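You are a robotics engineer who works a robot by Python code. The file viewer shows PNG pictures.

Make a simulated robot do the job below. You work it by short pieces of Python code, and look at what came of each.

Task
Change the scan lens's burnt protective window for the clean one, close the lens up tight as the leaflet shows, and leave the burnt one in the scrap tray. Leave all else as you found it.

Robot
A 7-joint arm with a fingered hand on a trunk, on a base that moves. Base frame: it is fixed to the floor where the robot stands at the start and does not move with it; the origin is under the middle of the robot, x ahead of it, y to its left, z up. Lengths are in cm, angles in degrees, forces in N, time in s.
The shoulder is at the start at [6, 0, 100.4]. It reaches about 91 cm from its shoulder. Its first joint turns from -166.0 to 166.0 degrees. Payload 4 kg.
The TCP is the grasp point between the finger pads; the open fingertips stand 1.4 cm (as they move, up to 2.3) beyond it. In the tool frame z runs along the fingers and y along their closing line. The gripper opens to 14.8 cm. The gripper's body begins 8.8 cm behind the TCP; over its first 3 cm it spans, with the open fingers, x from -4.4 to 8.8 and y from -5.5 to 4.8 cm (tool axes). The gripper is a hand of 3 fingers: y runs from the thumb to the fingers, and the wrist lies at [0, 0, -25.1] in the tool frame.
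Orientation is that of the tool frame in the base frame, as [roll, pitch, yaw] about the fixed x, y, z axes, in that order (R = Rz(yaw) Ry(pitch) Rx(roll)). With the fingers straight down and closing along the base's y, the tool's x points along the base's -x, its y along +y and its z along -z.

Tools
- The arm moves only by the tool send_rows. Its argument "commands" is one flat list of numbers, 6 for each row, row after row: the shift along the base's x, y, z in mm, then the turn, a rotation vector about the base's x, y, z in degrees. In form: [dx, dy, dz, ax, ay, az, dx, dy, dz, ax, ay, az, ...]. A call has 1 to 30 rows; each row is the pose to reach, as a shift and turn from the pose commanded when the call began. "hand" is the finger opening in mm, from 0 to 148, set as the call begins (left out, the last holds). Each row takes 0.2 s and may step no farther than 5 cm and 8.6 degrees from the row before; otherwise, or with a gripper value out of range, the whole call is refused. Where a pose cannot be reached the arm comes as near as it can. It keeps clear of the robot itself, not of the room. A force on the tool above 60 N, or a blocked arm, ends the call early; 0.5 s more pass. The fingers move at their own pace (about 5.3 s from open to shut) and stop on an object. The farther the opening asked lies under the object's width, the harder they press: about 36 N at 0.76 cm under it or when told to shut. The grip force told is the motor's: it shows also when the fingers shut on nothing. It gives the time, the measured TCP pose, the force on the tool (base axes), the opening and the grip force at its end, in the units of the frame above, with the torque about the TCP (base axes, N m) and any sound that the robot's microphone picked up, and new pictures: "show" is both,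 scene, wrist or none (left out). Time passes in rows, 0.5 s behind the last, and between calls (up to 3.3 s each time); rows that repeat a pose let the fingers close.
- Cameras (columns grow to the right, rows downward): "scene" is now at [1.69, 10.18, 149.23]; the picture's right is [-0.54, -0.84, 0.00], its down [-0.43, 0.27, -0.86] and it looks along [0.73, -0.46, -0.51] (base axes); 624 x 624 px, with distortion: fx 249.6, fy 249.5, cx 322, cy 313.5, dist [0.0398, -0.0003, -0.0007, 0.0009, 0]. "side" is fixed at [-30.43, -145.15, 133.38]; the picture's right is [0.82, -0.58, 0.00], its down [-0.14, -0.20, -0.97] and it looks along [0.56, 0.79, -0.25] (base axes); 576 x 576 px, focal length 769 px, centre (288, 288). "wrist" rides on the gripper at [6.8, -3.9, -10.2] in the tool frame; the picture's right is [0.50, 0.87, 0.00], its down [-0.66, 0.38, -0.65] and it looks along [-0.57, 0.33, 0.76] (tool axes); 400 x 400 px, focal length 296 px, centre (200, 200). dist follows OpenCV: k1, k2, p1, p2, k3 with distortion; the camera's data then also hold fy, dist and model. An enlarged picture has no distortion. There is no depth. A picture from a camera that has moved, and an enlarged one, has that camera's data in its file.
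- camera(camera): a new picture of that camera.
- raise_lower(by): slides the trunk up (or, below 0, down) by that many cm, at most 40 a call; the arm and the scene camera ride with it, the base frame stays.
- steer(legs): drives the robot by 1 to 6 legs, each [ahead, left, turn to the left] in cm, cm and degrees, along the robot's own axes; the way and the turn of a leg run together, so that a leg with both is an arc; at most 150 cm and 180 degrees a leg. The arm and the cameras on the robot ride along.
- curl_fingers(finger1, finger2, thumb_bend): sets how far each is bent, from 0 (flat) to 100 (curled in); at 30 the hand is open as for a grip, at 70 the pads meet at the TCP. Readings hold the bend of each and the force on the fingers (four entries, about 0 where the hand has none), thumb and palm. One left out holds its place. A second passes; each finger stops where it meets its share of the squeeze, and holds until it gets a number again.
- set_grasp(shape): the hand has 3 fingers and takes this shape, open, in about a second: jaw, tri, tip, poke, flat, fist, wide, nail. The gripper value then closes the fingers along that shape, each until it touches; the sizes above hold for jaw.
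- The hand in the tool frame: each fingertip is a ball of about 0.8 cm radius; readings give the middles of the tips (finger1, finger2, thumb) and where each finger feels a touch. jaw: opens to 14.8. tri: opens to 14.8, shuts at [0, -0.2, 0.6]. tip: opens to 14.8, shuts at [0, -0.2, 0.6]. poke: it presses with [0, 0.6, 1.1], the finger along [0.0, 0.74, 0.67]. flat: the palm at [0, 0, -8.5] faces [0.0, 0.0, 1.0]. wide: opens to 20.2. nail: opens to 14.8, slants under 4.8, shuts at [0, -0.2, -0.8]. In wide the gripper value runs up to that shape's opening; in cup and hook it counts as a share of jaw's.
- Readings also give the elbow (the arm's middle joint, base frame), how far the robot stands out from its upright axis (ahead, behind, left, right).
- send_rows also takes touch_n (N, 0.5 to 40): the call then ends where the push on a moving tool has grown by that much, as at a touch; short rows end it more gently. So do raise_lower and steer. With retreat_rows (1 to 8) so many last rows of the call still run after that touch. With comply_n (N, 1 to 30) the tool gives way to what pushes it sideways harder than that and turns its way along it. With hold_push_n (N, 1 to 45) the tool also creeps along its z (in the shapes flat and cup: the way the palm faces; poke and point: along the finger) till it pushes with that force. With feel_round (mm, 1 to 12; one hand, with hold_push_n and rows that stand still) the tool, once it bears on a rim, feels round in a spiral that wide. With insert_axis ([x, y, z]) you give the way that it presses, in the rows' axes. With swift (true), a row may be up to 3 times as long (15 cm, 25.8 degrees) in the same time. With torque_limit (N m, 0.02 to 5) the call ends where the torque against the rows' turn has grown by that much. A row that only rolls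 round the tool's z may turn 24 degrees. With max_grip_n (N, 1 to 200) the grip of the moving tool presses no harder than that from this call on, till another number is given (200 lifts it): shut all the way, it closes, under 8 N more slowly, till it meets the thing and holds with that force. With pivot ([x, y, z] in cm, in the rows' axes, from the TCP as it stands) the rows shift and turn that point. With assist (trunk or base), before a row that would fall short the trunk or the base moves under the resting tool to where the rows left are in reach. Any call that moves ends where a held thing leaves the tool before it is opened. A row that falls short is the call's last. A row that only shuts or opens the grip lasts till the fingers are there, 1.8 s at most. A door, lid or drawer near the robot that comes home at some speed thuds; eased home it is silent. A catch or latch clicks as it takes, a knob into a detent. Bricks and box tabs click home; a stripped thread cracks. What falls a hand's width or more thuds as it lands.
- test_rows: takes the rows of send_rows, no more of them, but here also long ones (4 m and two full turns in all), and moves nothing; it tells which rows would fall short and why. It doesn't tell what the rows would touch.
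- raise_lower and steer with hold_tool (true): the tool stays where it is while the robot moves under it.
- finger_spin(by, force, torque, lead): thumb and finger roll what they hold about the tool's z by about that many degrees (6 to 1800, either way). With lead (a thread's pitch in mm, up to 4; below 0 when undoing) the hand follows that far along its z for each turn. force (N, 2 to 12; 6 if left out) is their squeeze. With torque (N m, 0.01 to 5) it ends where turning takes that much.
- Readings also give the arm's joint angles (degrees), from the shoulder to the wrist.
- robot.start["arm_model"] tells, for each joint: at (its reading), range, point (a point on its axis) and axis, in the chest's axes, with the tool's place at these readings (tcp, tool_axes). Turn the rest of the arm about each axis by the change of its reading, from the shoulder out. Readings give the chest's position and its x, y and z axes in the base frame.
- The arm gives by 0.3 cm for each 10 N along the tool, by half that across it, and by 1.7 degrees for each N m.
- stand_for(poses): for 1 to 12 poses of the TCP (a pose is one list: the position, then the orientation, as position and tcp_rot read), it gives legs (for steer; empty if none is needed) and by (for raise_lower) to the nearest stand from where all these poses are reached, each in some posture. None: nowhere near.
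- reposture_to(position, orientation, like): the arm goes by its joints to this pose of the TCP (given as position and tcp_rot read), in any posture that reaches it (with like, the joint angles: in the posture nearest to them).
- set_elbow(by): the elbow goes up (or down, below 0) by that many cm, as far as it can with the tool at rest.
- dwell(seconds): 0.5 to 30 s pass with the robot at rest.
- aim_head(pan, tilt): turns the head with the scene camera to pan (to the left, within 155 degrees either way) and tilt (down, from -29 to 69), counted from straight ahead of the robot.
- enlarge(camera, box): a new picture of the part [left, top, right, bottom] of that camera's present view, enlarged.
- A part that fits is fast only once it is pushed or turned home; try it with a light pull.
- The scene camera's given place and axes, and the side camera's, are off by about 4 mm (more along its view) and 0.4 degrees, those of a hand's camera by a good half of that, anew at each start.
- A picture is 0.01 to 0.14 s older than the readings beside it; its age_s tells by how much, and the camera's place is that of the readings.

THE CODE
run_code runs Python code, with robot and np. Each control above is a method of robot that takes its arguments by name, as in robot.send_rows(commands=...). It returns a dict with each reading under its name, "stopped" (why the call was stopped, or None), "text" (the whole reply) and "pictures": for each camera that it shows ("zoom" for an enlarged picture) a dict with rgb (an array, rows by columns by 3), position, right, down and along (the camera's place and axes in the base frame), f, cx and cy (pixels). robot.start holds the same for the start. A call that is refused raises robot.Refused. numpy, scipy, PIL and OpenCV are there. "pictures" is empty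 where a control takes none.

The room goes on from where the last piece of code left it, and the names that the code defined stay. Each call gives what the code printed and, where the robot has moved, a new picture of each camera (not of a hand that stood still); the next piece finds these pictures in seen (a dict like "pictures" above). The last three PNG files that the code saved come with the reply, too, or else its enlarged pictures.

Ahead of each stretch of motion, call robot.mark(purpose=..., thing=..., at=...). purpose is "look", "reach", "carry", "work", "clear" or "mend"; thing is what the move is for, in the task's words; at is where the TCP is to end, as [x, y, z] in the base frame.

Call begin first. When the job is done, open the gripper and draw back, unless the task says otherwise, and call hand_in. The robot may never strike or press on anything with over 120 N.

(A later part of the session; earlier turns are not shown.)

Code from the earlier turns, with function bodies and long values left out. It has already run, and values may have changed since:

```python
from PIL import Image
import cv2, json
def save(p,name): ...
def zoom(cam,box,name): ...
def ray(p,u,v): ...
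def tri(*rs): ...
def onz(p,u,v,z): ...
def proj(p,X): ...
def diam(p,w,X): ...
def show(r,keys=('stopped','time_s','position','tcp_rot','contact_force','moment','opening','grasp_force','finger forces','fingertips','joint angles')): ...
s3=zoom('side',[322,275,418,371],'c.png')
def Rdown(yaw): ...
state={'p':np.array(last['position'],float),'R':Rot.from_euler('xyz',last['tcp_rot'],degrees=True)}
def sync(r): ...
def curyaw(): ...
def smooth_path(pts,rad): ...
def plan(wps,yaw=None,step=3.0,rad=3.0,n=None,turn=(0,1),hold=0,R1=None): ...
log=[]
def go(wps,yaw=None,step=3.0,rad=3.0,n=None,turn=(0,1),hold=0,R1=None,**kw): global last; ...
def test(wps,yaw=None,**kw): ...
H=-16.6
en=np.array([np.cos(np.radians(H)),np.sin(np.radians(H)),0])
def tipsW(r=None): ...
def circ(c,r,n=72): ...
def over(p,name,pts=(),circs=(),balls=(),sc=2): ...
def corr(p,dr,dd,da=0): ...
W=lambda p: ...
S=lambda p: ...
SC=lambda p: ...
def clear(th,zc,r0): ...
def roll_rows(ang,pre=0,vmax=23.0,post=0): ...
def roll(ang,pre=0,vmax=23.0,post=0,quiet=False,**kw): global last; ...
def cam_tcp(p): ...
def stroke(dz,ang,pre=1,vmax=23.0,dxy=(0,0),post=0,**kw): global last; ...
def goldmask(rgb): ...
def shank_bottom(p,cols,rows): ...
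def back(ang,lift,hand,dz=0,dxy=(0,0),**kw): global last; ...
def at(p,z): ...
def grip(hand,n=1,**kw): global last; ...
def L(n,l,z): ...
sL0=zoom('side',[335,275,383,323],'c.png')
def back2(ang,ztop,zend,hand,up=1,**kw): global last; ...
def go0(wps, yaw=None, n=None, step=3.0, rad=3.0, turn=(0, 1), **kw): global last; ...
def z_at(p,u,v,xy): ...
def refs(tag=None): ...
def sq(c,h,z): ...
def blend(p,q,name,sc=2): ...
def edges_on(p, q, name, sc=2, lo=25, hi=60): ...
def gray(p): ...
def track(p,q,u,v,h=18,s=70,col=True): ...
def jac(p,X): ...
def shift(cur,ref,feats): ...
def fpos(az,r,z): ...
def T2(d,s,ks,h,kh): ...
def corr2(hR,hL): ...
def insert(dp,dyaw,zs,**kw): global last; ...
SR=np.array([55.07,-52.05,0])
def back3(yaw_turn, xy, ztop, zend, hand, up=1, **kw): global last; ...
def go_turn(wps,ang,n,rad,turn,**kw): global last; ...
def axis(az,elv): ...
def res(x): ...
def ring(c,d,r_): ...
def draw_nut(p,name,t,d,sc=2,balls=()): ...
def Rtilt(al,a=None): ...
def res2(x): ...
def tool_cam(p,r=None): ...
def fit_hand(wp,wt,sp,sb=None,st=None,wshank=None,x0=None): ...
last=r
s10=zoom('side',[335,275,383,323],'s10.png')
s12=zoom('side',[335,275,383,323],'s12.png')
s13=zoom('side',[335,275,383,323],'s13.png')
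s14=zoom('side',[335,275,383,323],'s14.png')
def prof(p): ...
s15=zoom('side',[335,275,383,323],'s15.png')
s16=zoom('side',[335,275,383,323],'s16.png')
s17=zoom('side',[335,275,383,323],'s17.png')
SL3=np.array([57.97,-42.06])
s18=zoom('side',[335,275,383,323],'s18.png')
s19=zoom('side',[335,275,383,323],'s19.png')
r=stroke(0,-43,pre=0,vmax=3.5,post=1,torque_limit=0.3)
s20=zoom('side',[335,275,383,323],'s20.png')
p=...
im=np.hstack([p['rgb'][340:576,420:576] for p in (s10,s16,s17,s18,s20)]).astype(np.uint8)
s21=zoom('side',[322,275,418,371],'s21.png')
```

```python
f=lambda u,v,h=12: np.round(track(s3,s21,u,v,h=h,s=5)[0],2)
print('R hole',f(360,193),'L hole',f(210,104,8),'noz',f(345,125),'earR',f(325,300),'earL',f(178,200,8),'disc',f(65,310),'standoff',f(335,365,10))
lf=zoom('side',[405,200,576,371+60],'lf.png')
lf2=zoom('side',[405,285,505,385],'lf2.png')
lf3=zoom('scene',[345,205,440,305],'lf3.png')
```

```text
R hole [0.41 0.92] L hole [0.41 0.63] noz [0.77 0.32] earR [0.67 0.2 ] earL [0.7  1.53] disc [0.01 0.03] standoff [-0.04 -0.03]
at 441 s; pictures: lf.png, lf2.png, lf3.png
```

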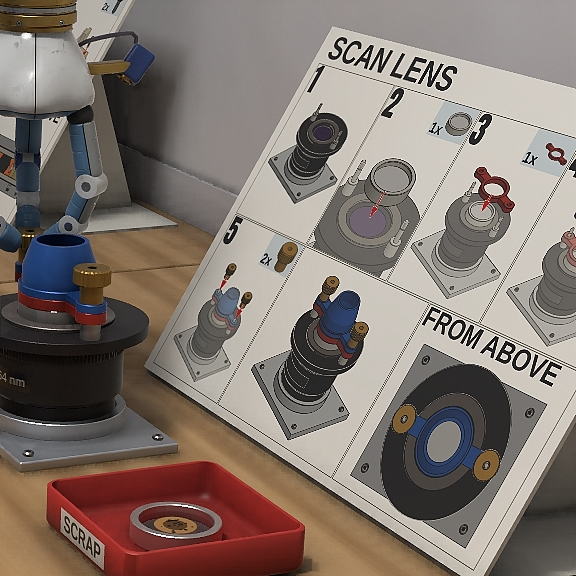

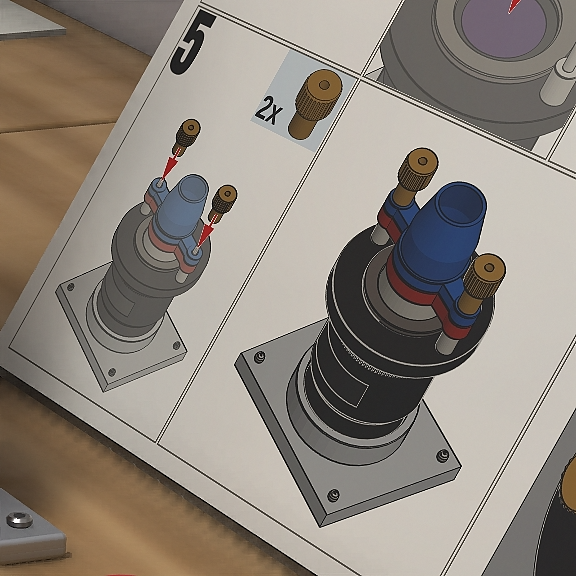

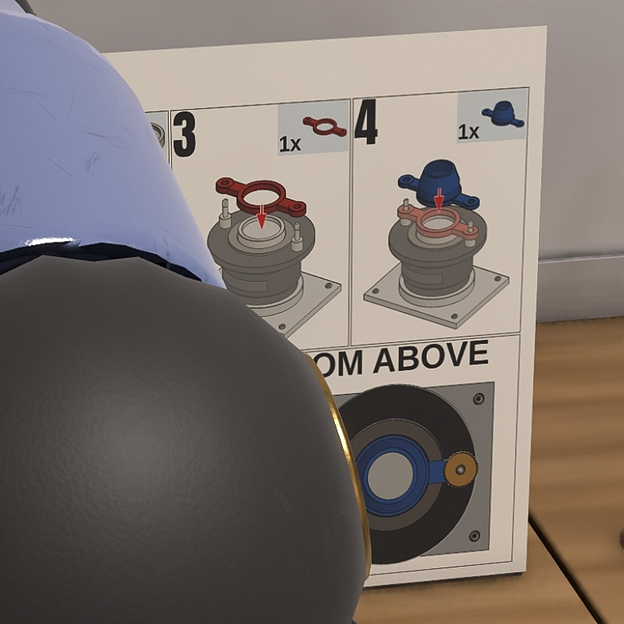

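```python
robot.mark(purpose='work',thing='left thumb nut',at=[57.98,-42.04,98.45])
r=stroke(0,33,pre=1,vmax=15,hand=31)
assert not r['stopped'] and max(r['finger forces'])<1.5
r=grip(13,n=2,max_grip_n=22)
r=stroke(0,-33,pre=0,vmax=2.8,post=1,torque_limit=0.27)
s22=zoom('side',[335,275,383,323],'s22.png')
print(curyaw(), r['joint angles'])
p=s22; print('hole',track(sL0,p,265,210,h=14,s=5),'nozzle',track(sL0,p,530,250,h=20,s=5),'R',track(s10,p,552,386,h=14,s=5))
```

```text
stopped: None; time_s: 443.1; position: [58.1, -42.13, 98.39]; tcp_rot: [180.0, -0.2, -5.5]; contact_force: [-0.2, -0.4, 1.0]; moment: [0.03, 0.0, -0.01]; opening: 3.18; grasp_force: 0.1; finger forces: [0.0, 0.0, 0.1, 0.0, 0.0, 0.0]; fingertips: [[1.99, 1.24, 0.6], [-2.06, 1.1, 0.58], [-0.01, -2.27, 0.47]]; touch: None
cmd [ 57.98 -42.04  98.45]
stopped: None; time_s: 444.3; position: [57.98, -42.09, 98.35]; tcp_rot: [180.0, -0.1, -5.5]; contact_force: [-0.1, 0.8, -0.3]; moment: [-0.01, 0.0, -0.04]; opening: 2.2; grasp_force: 15.4; finger forces: [13.3, 13.3, 0.1, 0.0, 13.8, 0.1]; fingertips: [[1.49, 0.89, 0.51], [-1.58, 0.83, 0.46], [0.01, -1.8, 0.51]]; touch: [[1.12, 0.62, 0.48], [-0.98, 0.56, 0.41], [-0.04, -1.3, 0.49]]
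time_s: 449.8
position: [58.18, -42.0, 98.32]
tcp_rot: [179.9, -0.1, -35.8]
contact_force: [-0.2, -1.3, -0.6]
moment: [-0.01, 0.02, 0.27]
opening: 2.14
grasp_force: 21.8
shape: tip
bend: [65.0, 66.0, 64.0]
finger forces: [21.0, 20.6, 0.1, 0.1, 20.8, 0.2]
fingertips: [[1.49, 0.89, 0.51], [-1.38, 0.88, 0.55], [0.01, -1.8, 0.51]]
touch: [[1.06, 0.67, 0.49], [-0.98, 0.6, 0.5], [0.01, -1.37, 0.45]]
joint angles: [-34.4, 27.4, -40.2, 85.1, 18.0, 74.0, 101.9]
elbow: [28.32, -30.1, 129.13]
joints allow a turn about the tool's z of: [100.0, -290.0]
trunk travel left (down, up): [-43.9, 15.1]
robot x, y, heading: [4.72, -31.46, -16.5]
stands out: [64.7, 34.5, 32.8, 30.9]
chest position: [4.67, -31.57, 100.39]
chest axes: [[0.9594, -0.2821, -0.0001], [0.2821, 0.9594, 0.0], [0.0001, 0.0, 1.0]]
head pan, tilt: [-8.1, 44.9]
stopped in row 13: the torque grew by the amount asked; the commanded pose is now the measured one
stopped: stopped in row 13: the torque grew by the amount asked; the commanded pose is now the measured one; time_s: 449.8; position: [58.18, -42.0, 98.32]; tcp_rot: [179.9, -0.1, -35.8]; contact_force: [-0.2, -1.3, -0.6]; moment: [-0.01, 0.02, 0.27]; opening: 2.14; grasp_force: 21.8; finger forces: [21.0, 20.6, 0.1, 0.1, 20.8, 0.2]; fingertips: [[1.49, 0.89, 0.51], [-1.38, 0.88, 0.55], [0.01, -1.8, 0.51]]; touch: [[1.06, 0.67, 0.49], [-0.98, 0.6, 0.5], [0.01, -1.37, 0.45]]
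cmd [ 57.98 -42.04  98.45]
-35.80000000000001 [-34.4, 27.4, -40.2, 85.1, 18.0, 74.0, 101.9]
hole (array([-0.341,  1.453], dtype=float32), 0.9649224281311035) nozzle (array([4.017, 1.367], dtype=float32), 0.9769975543022156) R (array([-0.461,  1.341], dtype=float32), 0.9649090766906738)
at 450 s; pictures: scene, wrist, side, s22.png
```

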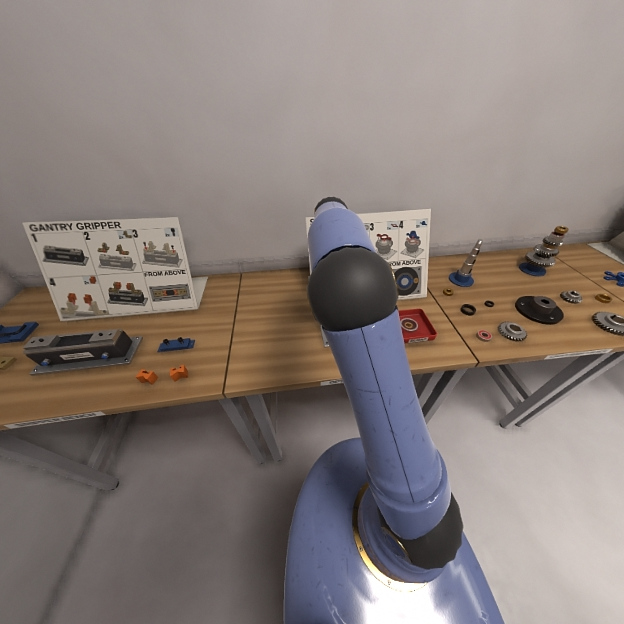

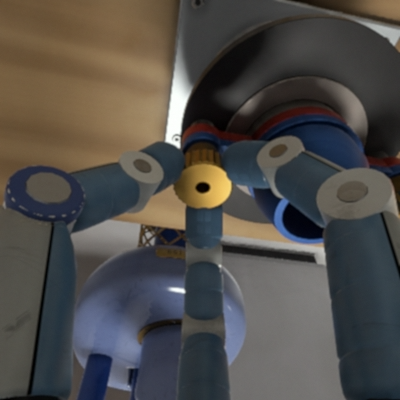

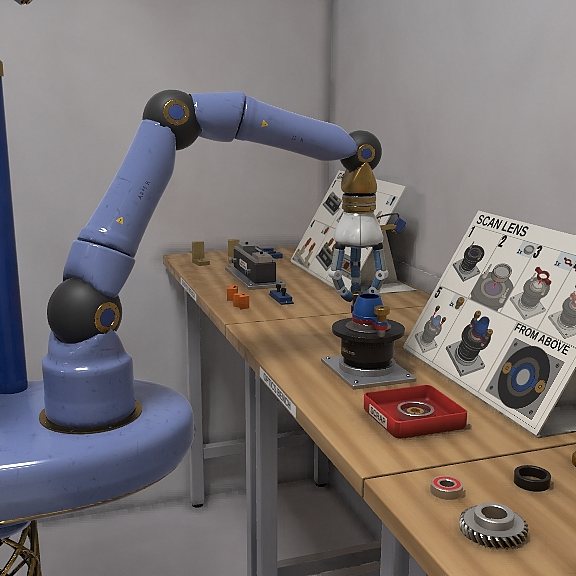

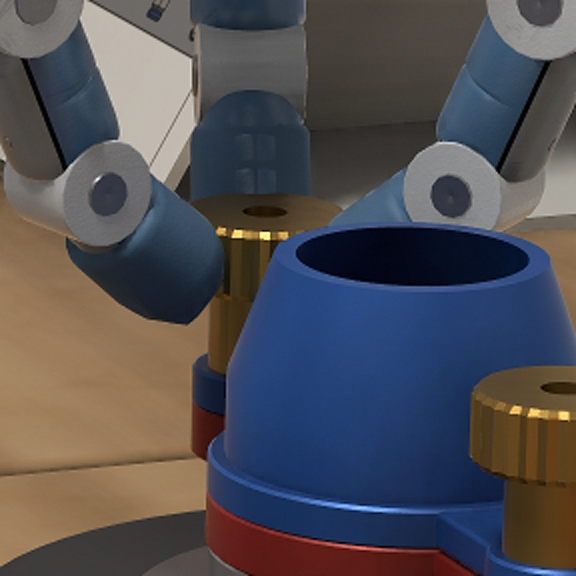

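```python
print(SR)
sync(last)
wps=[at(SL3,102.2),at(SR,102.2),at(SR,98.45)]
rows,p1,R1=plan(wps,-62-H,2.0,1.5,None,(0.2,0.75),1,None)
print(R1.as_euler('xyz',degrees=True)); print(np.round(np.c_[state['p']+rows[:,:3]/10,rows[:,3:]],2))
```

```text
[ 55.07 -52.05   0.  ]
[180.    0.  -45.4]
[[ 58.16 -42.    98.6    0.     0.    -0.  ]
 [ 58.12 -42.02  99.4    0.     0.    -0.  ]
 [ 58.06 -42.04 100.6    0.     0.    -0.  ]
 [ 57.83 -42.57 101.95   0.01   0.    -0.45]
 [ 57.34 -44.22 102.2    0.03   0.    -2.27]
 [ 56.81 -46.04 102.2    0.06   0.    -4.23]
 [ 56.27 -47.92 102.2    0.09   0.01  -6.24]
 [ 55.74 -49.74 102.2    0.12   0.01  -8.2 ]
 [ 55.25 -51.41 102.03   0.14   0.01  -9.6 ]
 [ 55.07 -52.05 100.74   0.14   0.01  -9.6 ]
 [ 55.07 -52.05  99.53   0.14   0.01  -9.6 ]
 [ 55.07 -52.05  98.74   0.14   0.01  -9.6 ]
 [ 55.07 -52.05  98.45   0.14   0.01  -9.6 ]
 [ 55.07 -52.05  98.45   0.14   0.01  -9.6 ]]
at 450 s; pictures: none, as the robot has not moved
```

```python
SR3=np.array([55.09,-52.02])
robot.mark(purpose='reach',thing='right thumb nut',at=[55.09,-52.02,98.45])
r=go0([at(SL3,102.2),at(SR3,102.2),at(SR3,98.45)],-60,step=1.6,rad=1.5,turn=(0.2,0.75),hand=33)
assert not r['stopped'] and max(r['finger forces'])<1.5
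robot.mark(purpose='work',thing='right thumb nut',at=[55.09,-52.02,98.45])
r=grip(13,n=2,max_grip_n=22)
r=stroke(0,-36,pre=0,vmax=2.8,post=1,torque_limit=0.26)
s23=zoom('side',[322,275,418,371],'s23.png')
print(curyaw())
```

```text
stopped: None; time_s: 454.4; position: [54.98, -52.01, 98.48]; tcp_rot: [-180.0, -0.1, -60.3]; contact_force: [-0.2, 0.0, 0.0]; moment: [-0.03, 0.04, -0.03]; opening: 3.46; grasp_force: 0.0; finger forces: [0.0, 0.1, 0.0, 0.0, 0.0, 0.0]; fingertips: [[2.09, 1.21, 0.57], [-2.07, 1.19, 0.48], [0.01, -2.41, 0.59]]; joint angles: [-25.5, 28.7, -45.8, 85.2, 20.8, 74.8, 111.7]
cmd [ 55.09 -52.02  98.45]
stopped: None; time_s: 455.3; position: [54.97, -51.99, 98.38]; tcp_rot: [-180.0, -0.1, -60.3]; contact_force: [0.8, 1.3, 0.2]; moment: [0.02, -0.04, -0.02]; opening: 2.8; grasp_force: 22.4; finger forces: [16.4, 16.1, 0.0, 0.0, 17.6, 0.0]; fingertips: [[1.49, 0.93, 0.39], [-1.44, 0.79, 0.42], [-0.03, -1.91, 0.49]]; touch: [[1.07, 0.66, 0.39], [-1.05, 0.61, 0.36], [0.0, -1.34, 0.46]]
time_s: 457.9
position: [54.89, -51.9, 98.42]
tcp_rot: [-179.7, 0.0, -77.9]
contact_force: [-0.6, 0.6, 0.5]
moment: [0.02, 0.01, 0.28]
opening: 2.8
grasp_force: 22.2
shape: tip
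bend: [66.0, 67.0, 63.0]
finger forces: [19.5, 17.5, 0.0, 0.0, 19.5, 0.0]
fingertips: [[1.52, 0.77, 0.4], [-1.29, 0.88, 0.32], [-0.03, -1.91, 0.49]]
touch: [[1.15, 0.49, 0.38], [-0.89, 0.55, 0.35], [0.12, -1.34, 0.38]]
joint angles: [-27.7, 29.6, -49.3, 85.5, 23.0, 75.1, 127.8]
elbow: [29.43, -32.29, 128.23]
joints allow a turn about the tool's z of: [70.0, -320.0]
trunk travel left (down, up): [-43.9, 15.1]
robot x, y, heading: [4.72, -31.46, -16.5]
stands out: [63.4, 34.5, 32.8, 30.9]
chest position: [4.68, -31.57, 100.38]
chest axes: [[0.9593, -0.2823, -0.0002], [0.2823, 0.9593, -0.0001], [0.0002, 0.0001, 1.0]]
head pan, tilt: [-8.1, 44.9]
stopped in row 8: the torque grew by the amount asked; the commanded pose is now the measured one
stopped: stopped in row 8: the torque grew by the amount asked; the commanded pose is now the measured one; time_s: 457.9; position: [54.89, -51.9, 98.42]; tcp_rot: [-179.7, 0.0, -77.9]; contact_force: [-0.6, 0.6, 0.5]; moment: [0.02, 0.01, 0.28]; opening: 2.8; grasp_force: 22.2; finger forces: [19.5, 17.5, 0.0, 0.0, 19.5, 0.0]; fingertips: [[1.52, 0.77, 0.4], [-1.29, 0.88, 0.32], [-0.03, -1.91, 0.49]]; touch: [[1.15, 0.49, 0.38], [-0.89, 0.55, 0.35], [0.12, -1.34, 0.38]]
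cmd [ 55.09 -52.02  98.45]
-77.89999999999999
at 458 s; pictures: scene, wrist, side, s23.png
```

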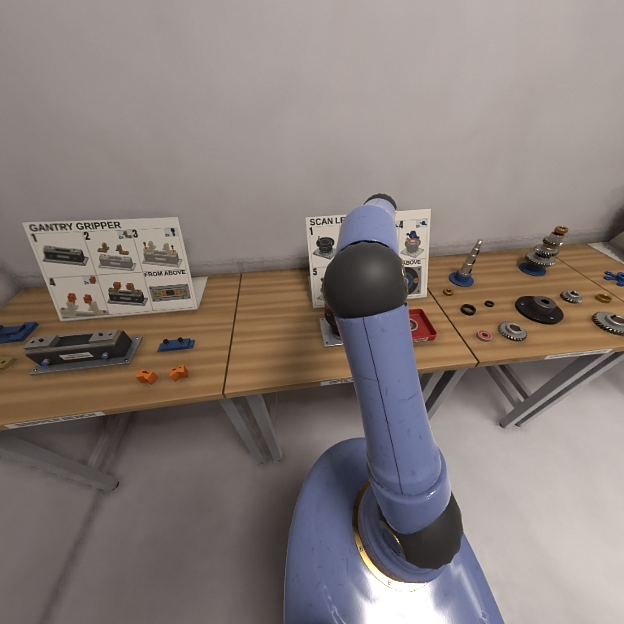

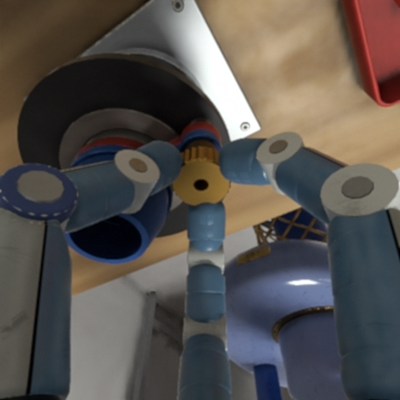

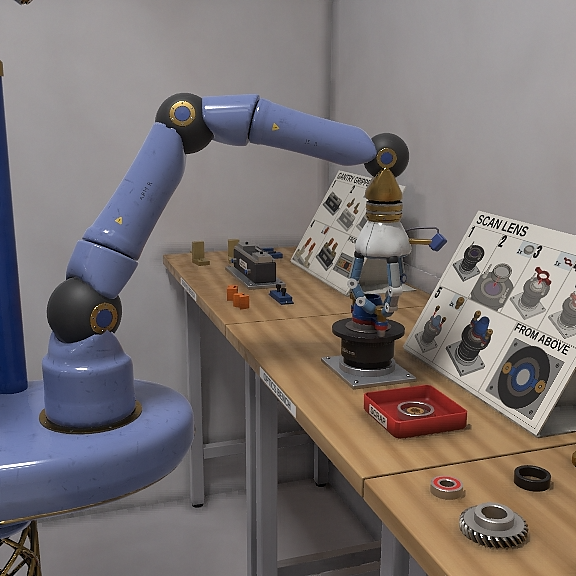

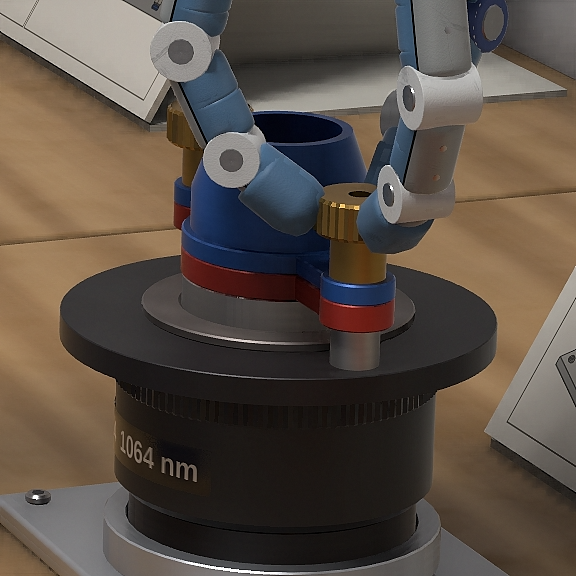

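```python
sync(last)
pe=at(np.r_[SR3,0]-12*np.array(en)[:3],114)
print(pe)
wps=[at(SR3,106),pe]
test(wps,-77.9,step=3.0,rad=4.0)
robot.mark(purpose='clear',thing='scan lens',at=[float(x) for x in pe])
r=go0(wps,-77.9,step=3.0,rad=4.0,hand=60)
s24=zoom('side',[322,275,418,371],'s24.png'); edges_on(s24,s3,'e24.png',2)
f=lambda u,v,h=12: np.round(track(s3,s24,u,v,h=h,s=5)[0],2)
print('R hole',f(360,193),'L hole',f(210,104,8),'noz',f(345,125),'earR',f(325,300),'earL',f(178,200,8),'disc',f(65,310))
t24=zoom('side',[355,345,475,465],'t24.png')
```

```text
[ 43.59  -48.592 114.   ]
11 every row is in reach
fingertips at the last pose, as now bent (base frame): [[43.3, -50.4, 113.6], [42.5, -47.6, 113.7], [45.5, -48.3, 113.6]]
stopped: None; time_s: 461.7; position: [43.48, -48.58, 113.96]; tcp_rot: [-179.8, 0.0, -78.4]; contact_force: [0.0, -0.3, 0.7]; moment: [-0.04, -0.02, 0.02]; opening: 5.8; grasp_force: 0.2; finger forces: [0.1, 0.0, 0.1, 0.1, 0.1, 0.0]; fingertips: [[3.27, 1.86, 0.56], [-3.19, 1.75, 0.58], [0.02, -3.75, 0.66]]; joint angles: [-42.4, 1.9, -52.5, 86.2, 1.6, 92.5, 142.1]
cmd [ 43.59  -48.592 114.   ]
R hole [-0.19  0.14] L hole [-0.27  0.12] noz [ 0.89 -0.  ] earR [ 1.08 -0.05] earL [0.76 0.38] disc [0.   0.03]
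at 462 s; pictures: scene, wrist, side, s24.png, e24.png, t24.png
```

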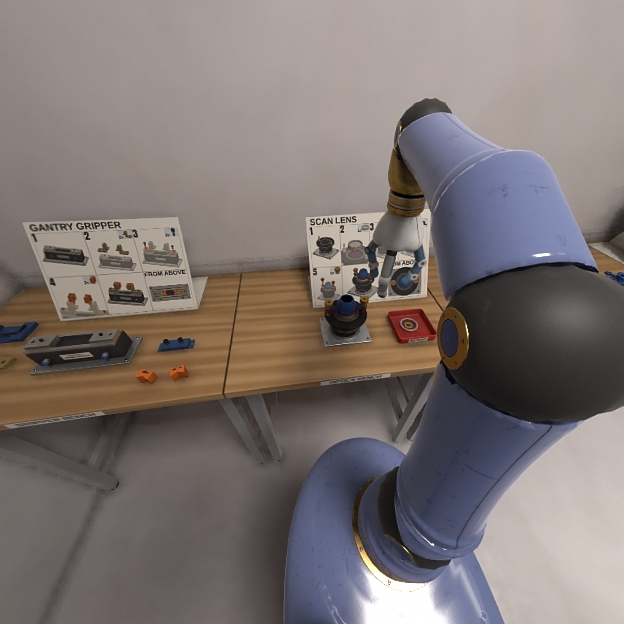

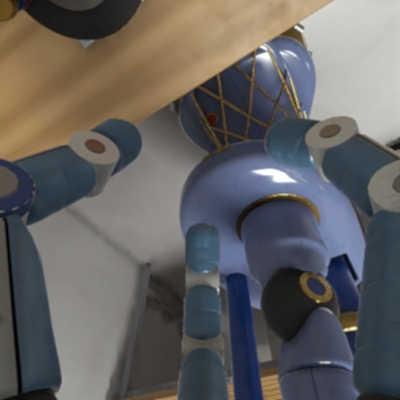

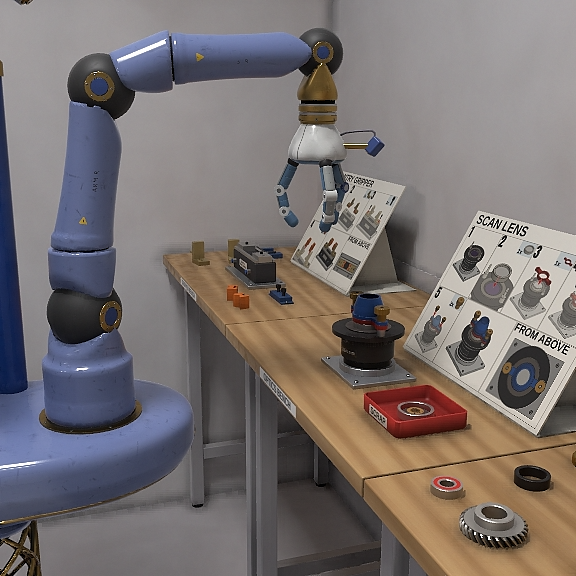

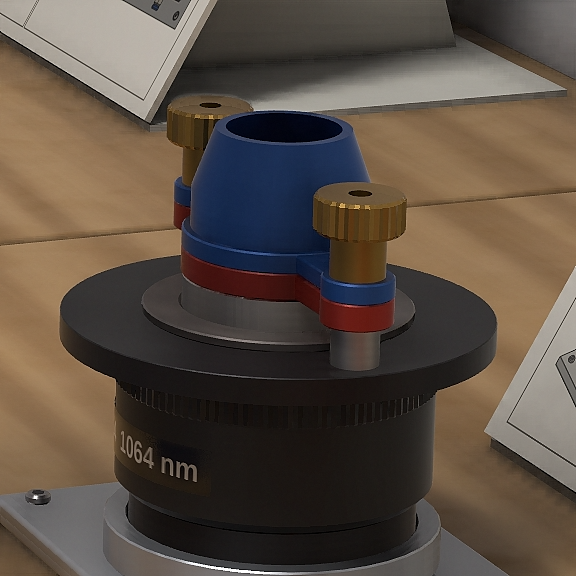

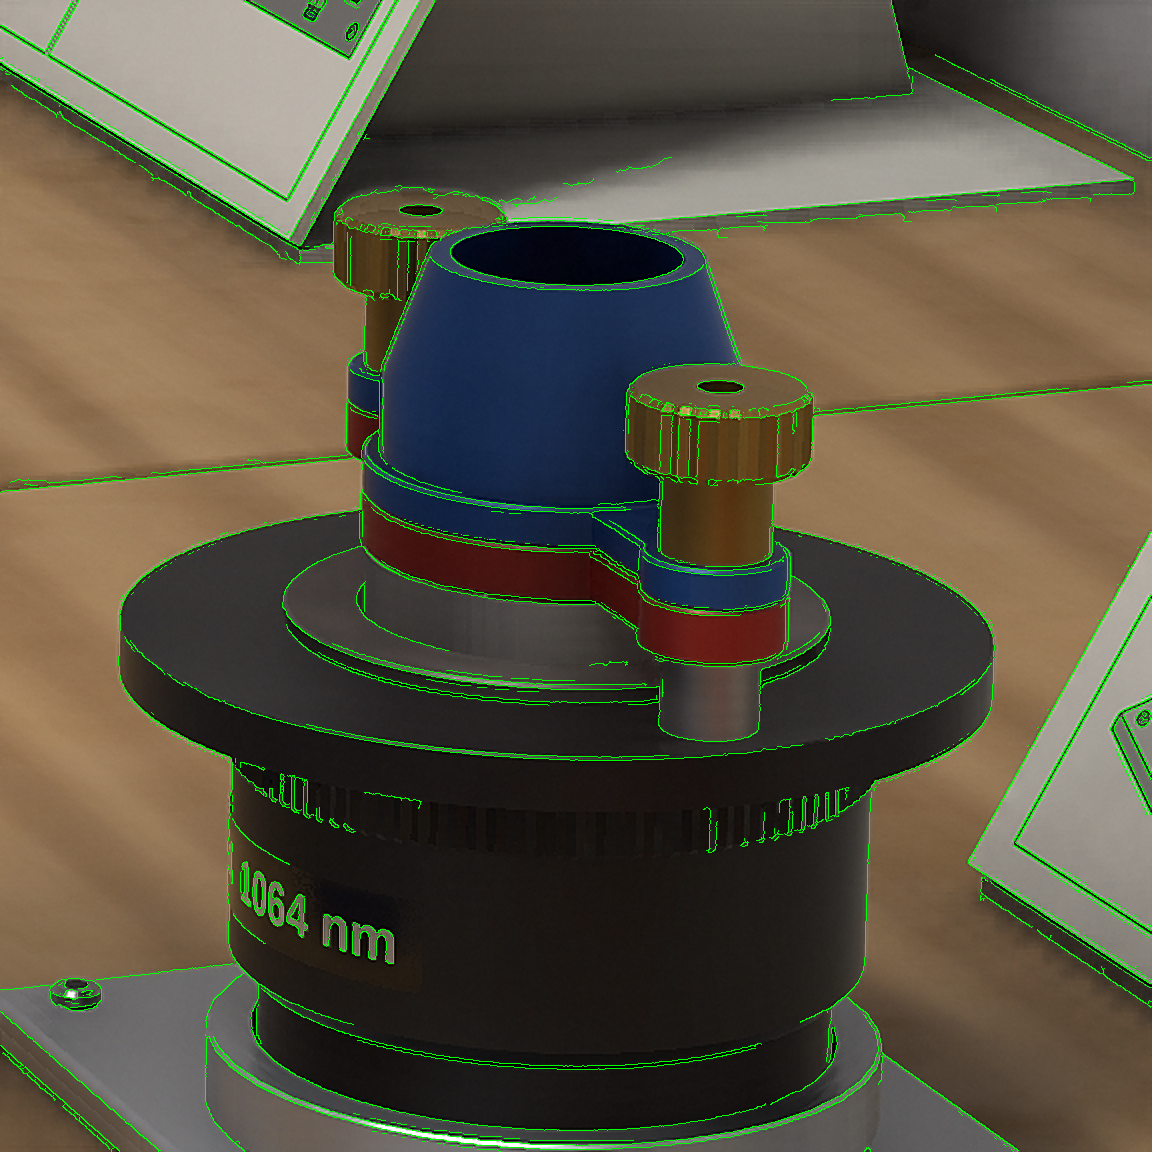

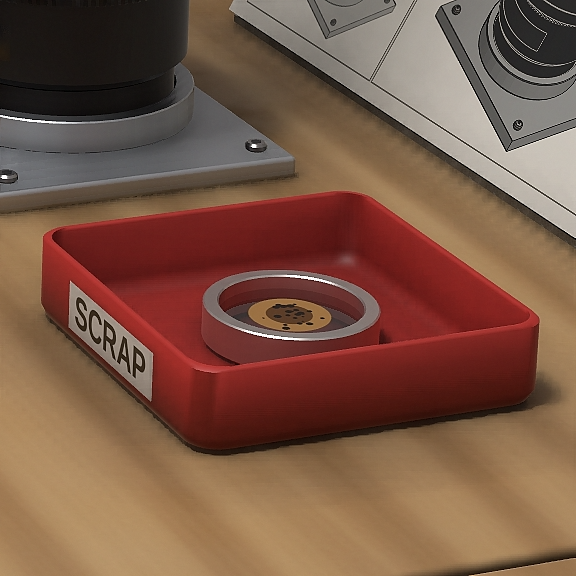

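```python
p0=robot.start['pictures'].get('side'); p1=robot.camera(camera='side')['pictures']['side']
if p0 is not None:
    Image.fromarray(np.hstack([p0['rgb'],p1['rgb']]).astype(np.uint8)).save('both.png')
    edges_on(p1,p0,'eall.png',2)
h25=zoom('scene',[305,265,445,365],'h25.png')
s25=robot.enlarge(camera='side',box=[322,275,418,371])['pictures']['zoom']
f=lambda u,v,h=12: np.round(track(s3,s25,u,v,h=h,s=5)[0]/3.4,3)
print('mm: R hole',f(360,193),'L hole',f(210,104,8),'noz',f(345,125))
print([ (r_['time_s'],[l for l in r_['text'].split('\n') if 'sound' in l]) for r_ in log if 'sound' in r_['text']])
```

```text
mm: R hole [-0.056  0.04 ] L hole [-0.078  0.035] noz [0.26 0.  ]
[]
at 462 s; pictures: both.png, eall.png, h25.png
```

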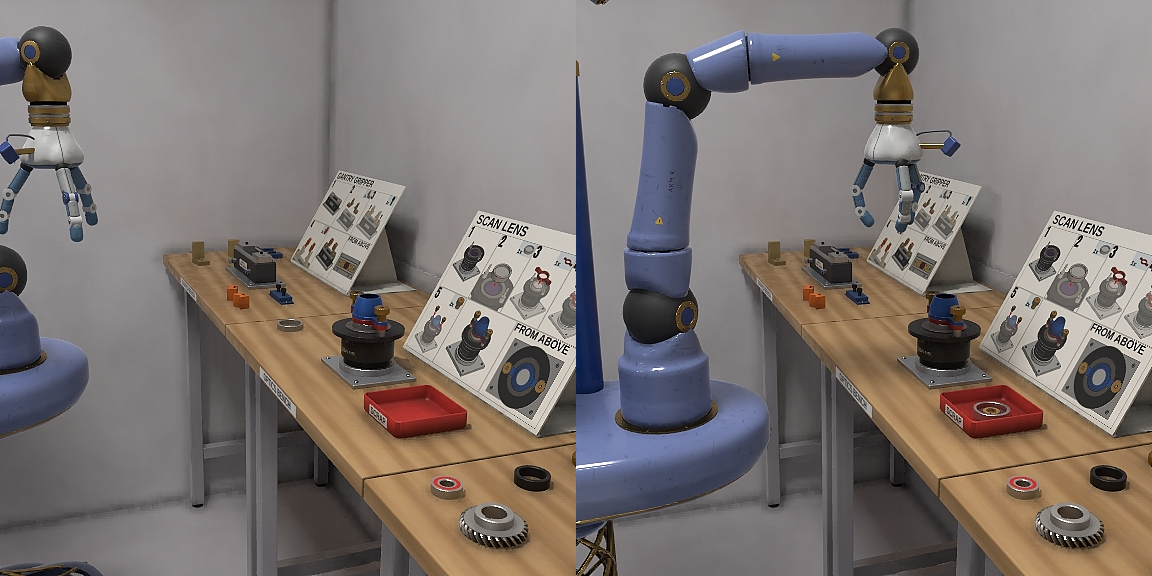

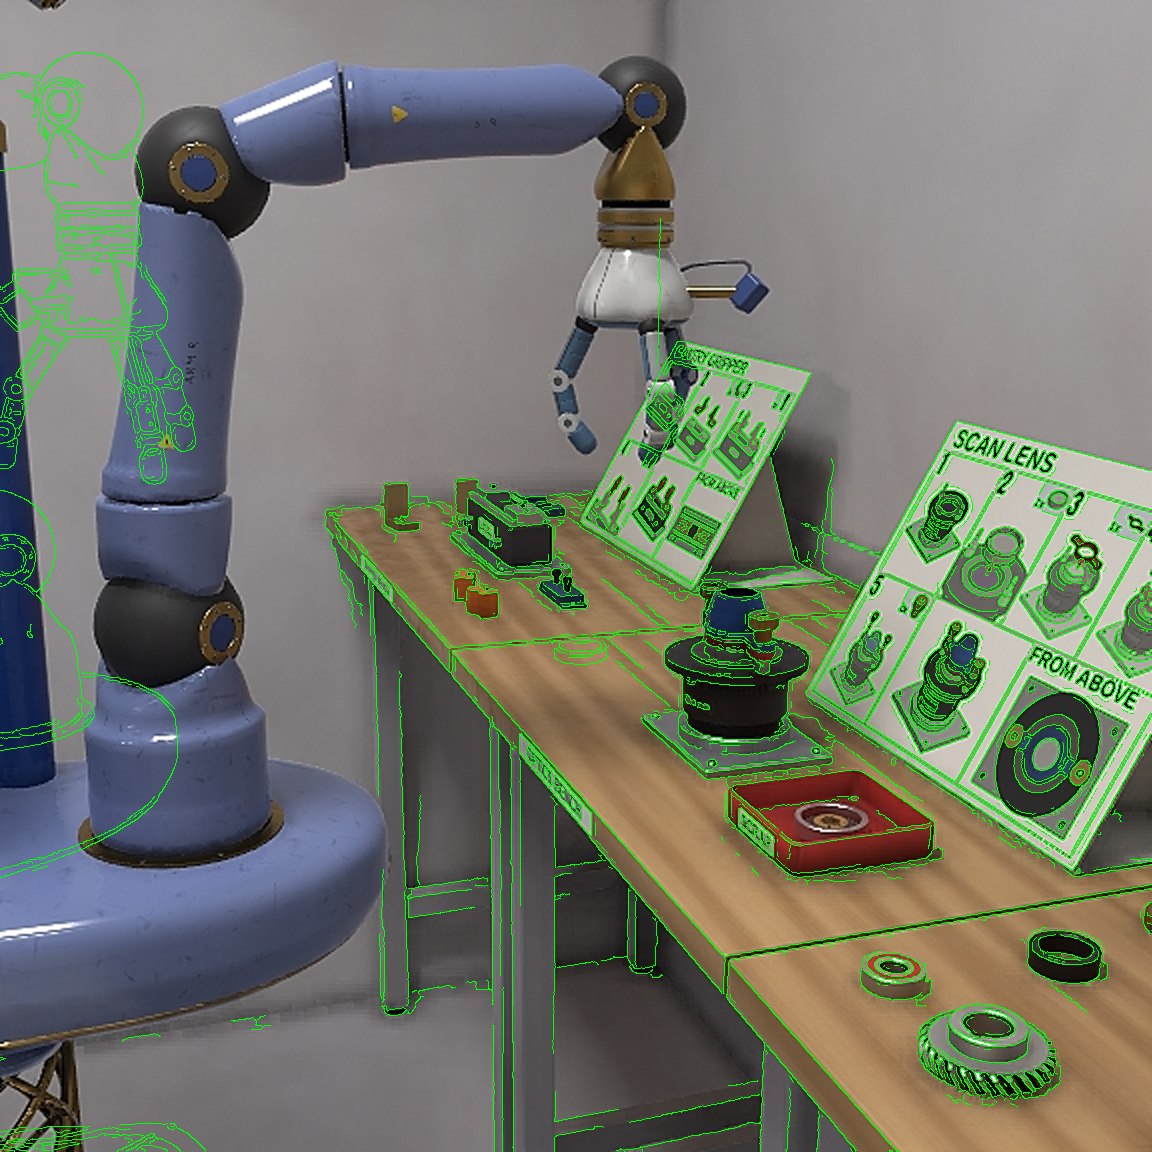

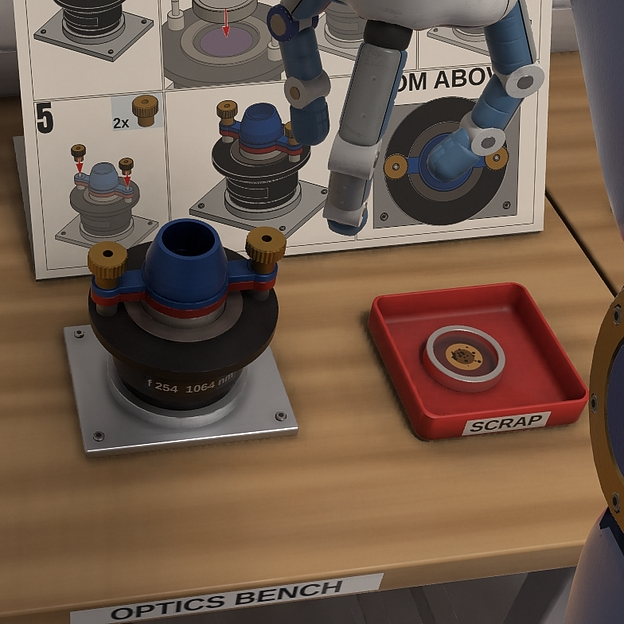

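Request:
hand_in()

```text
Handed in.
```

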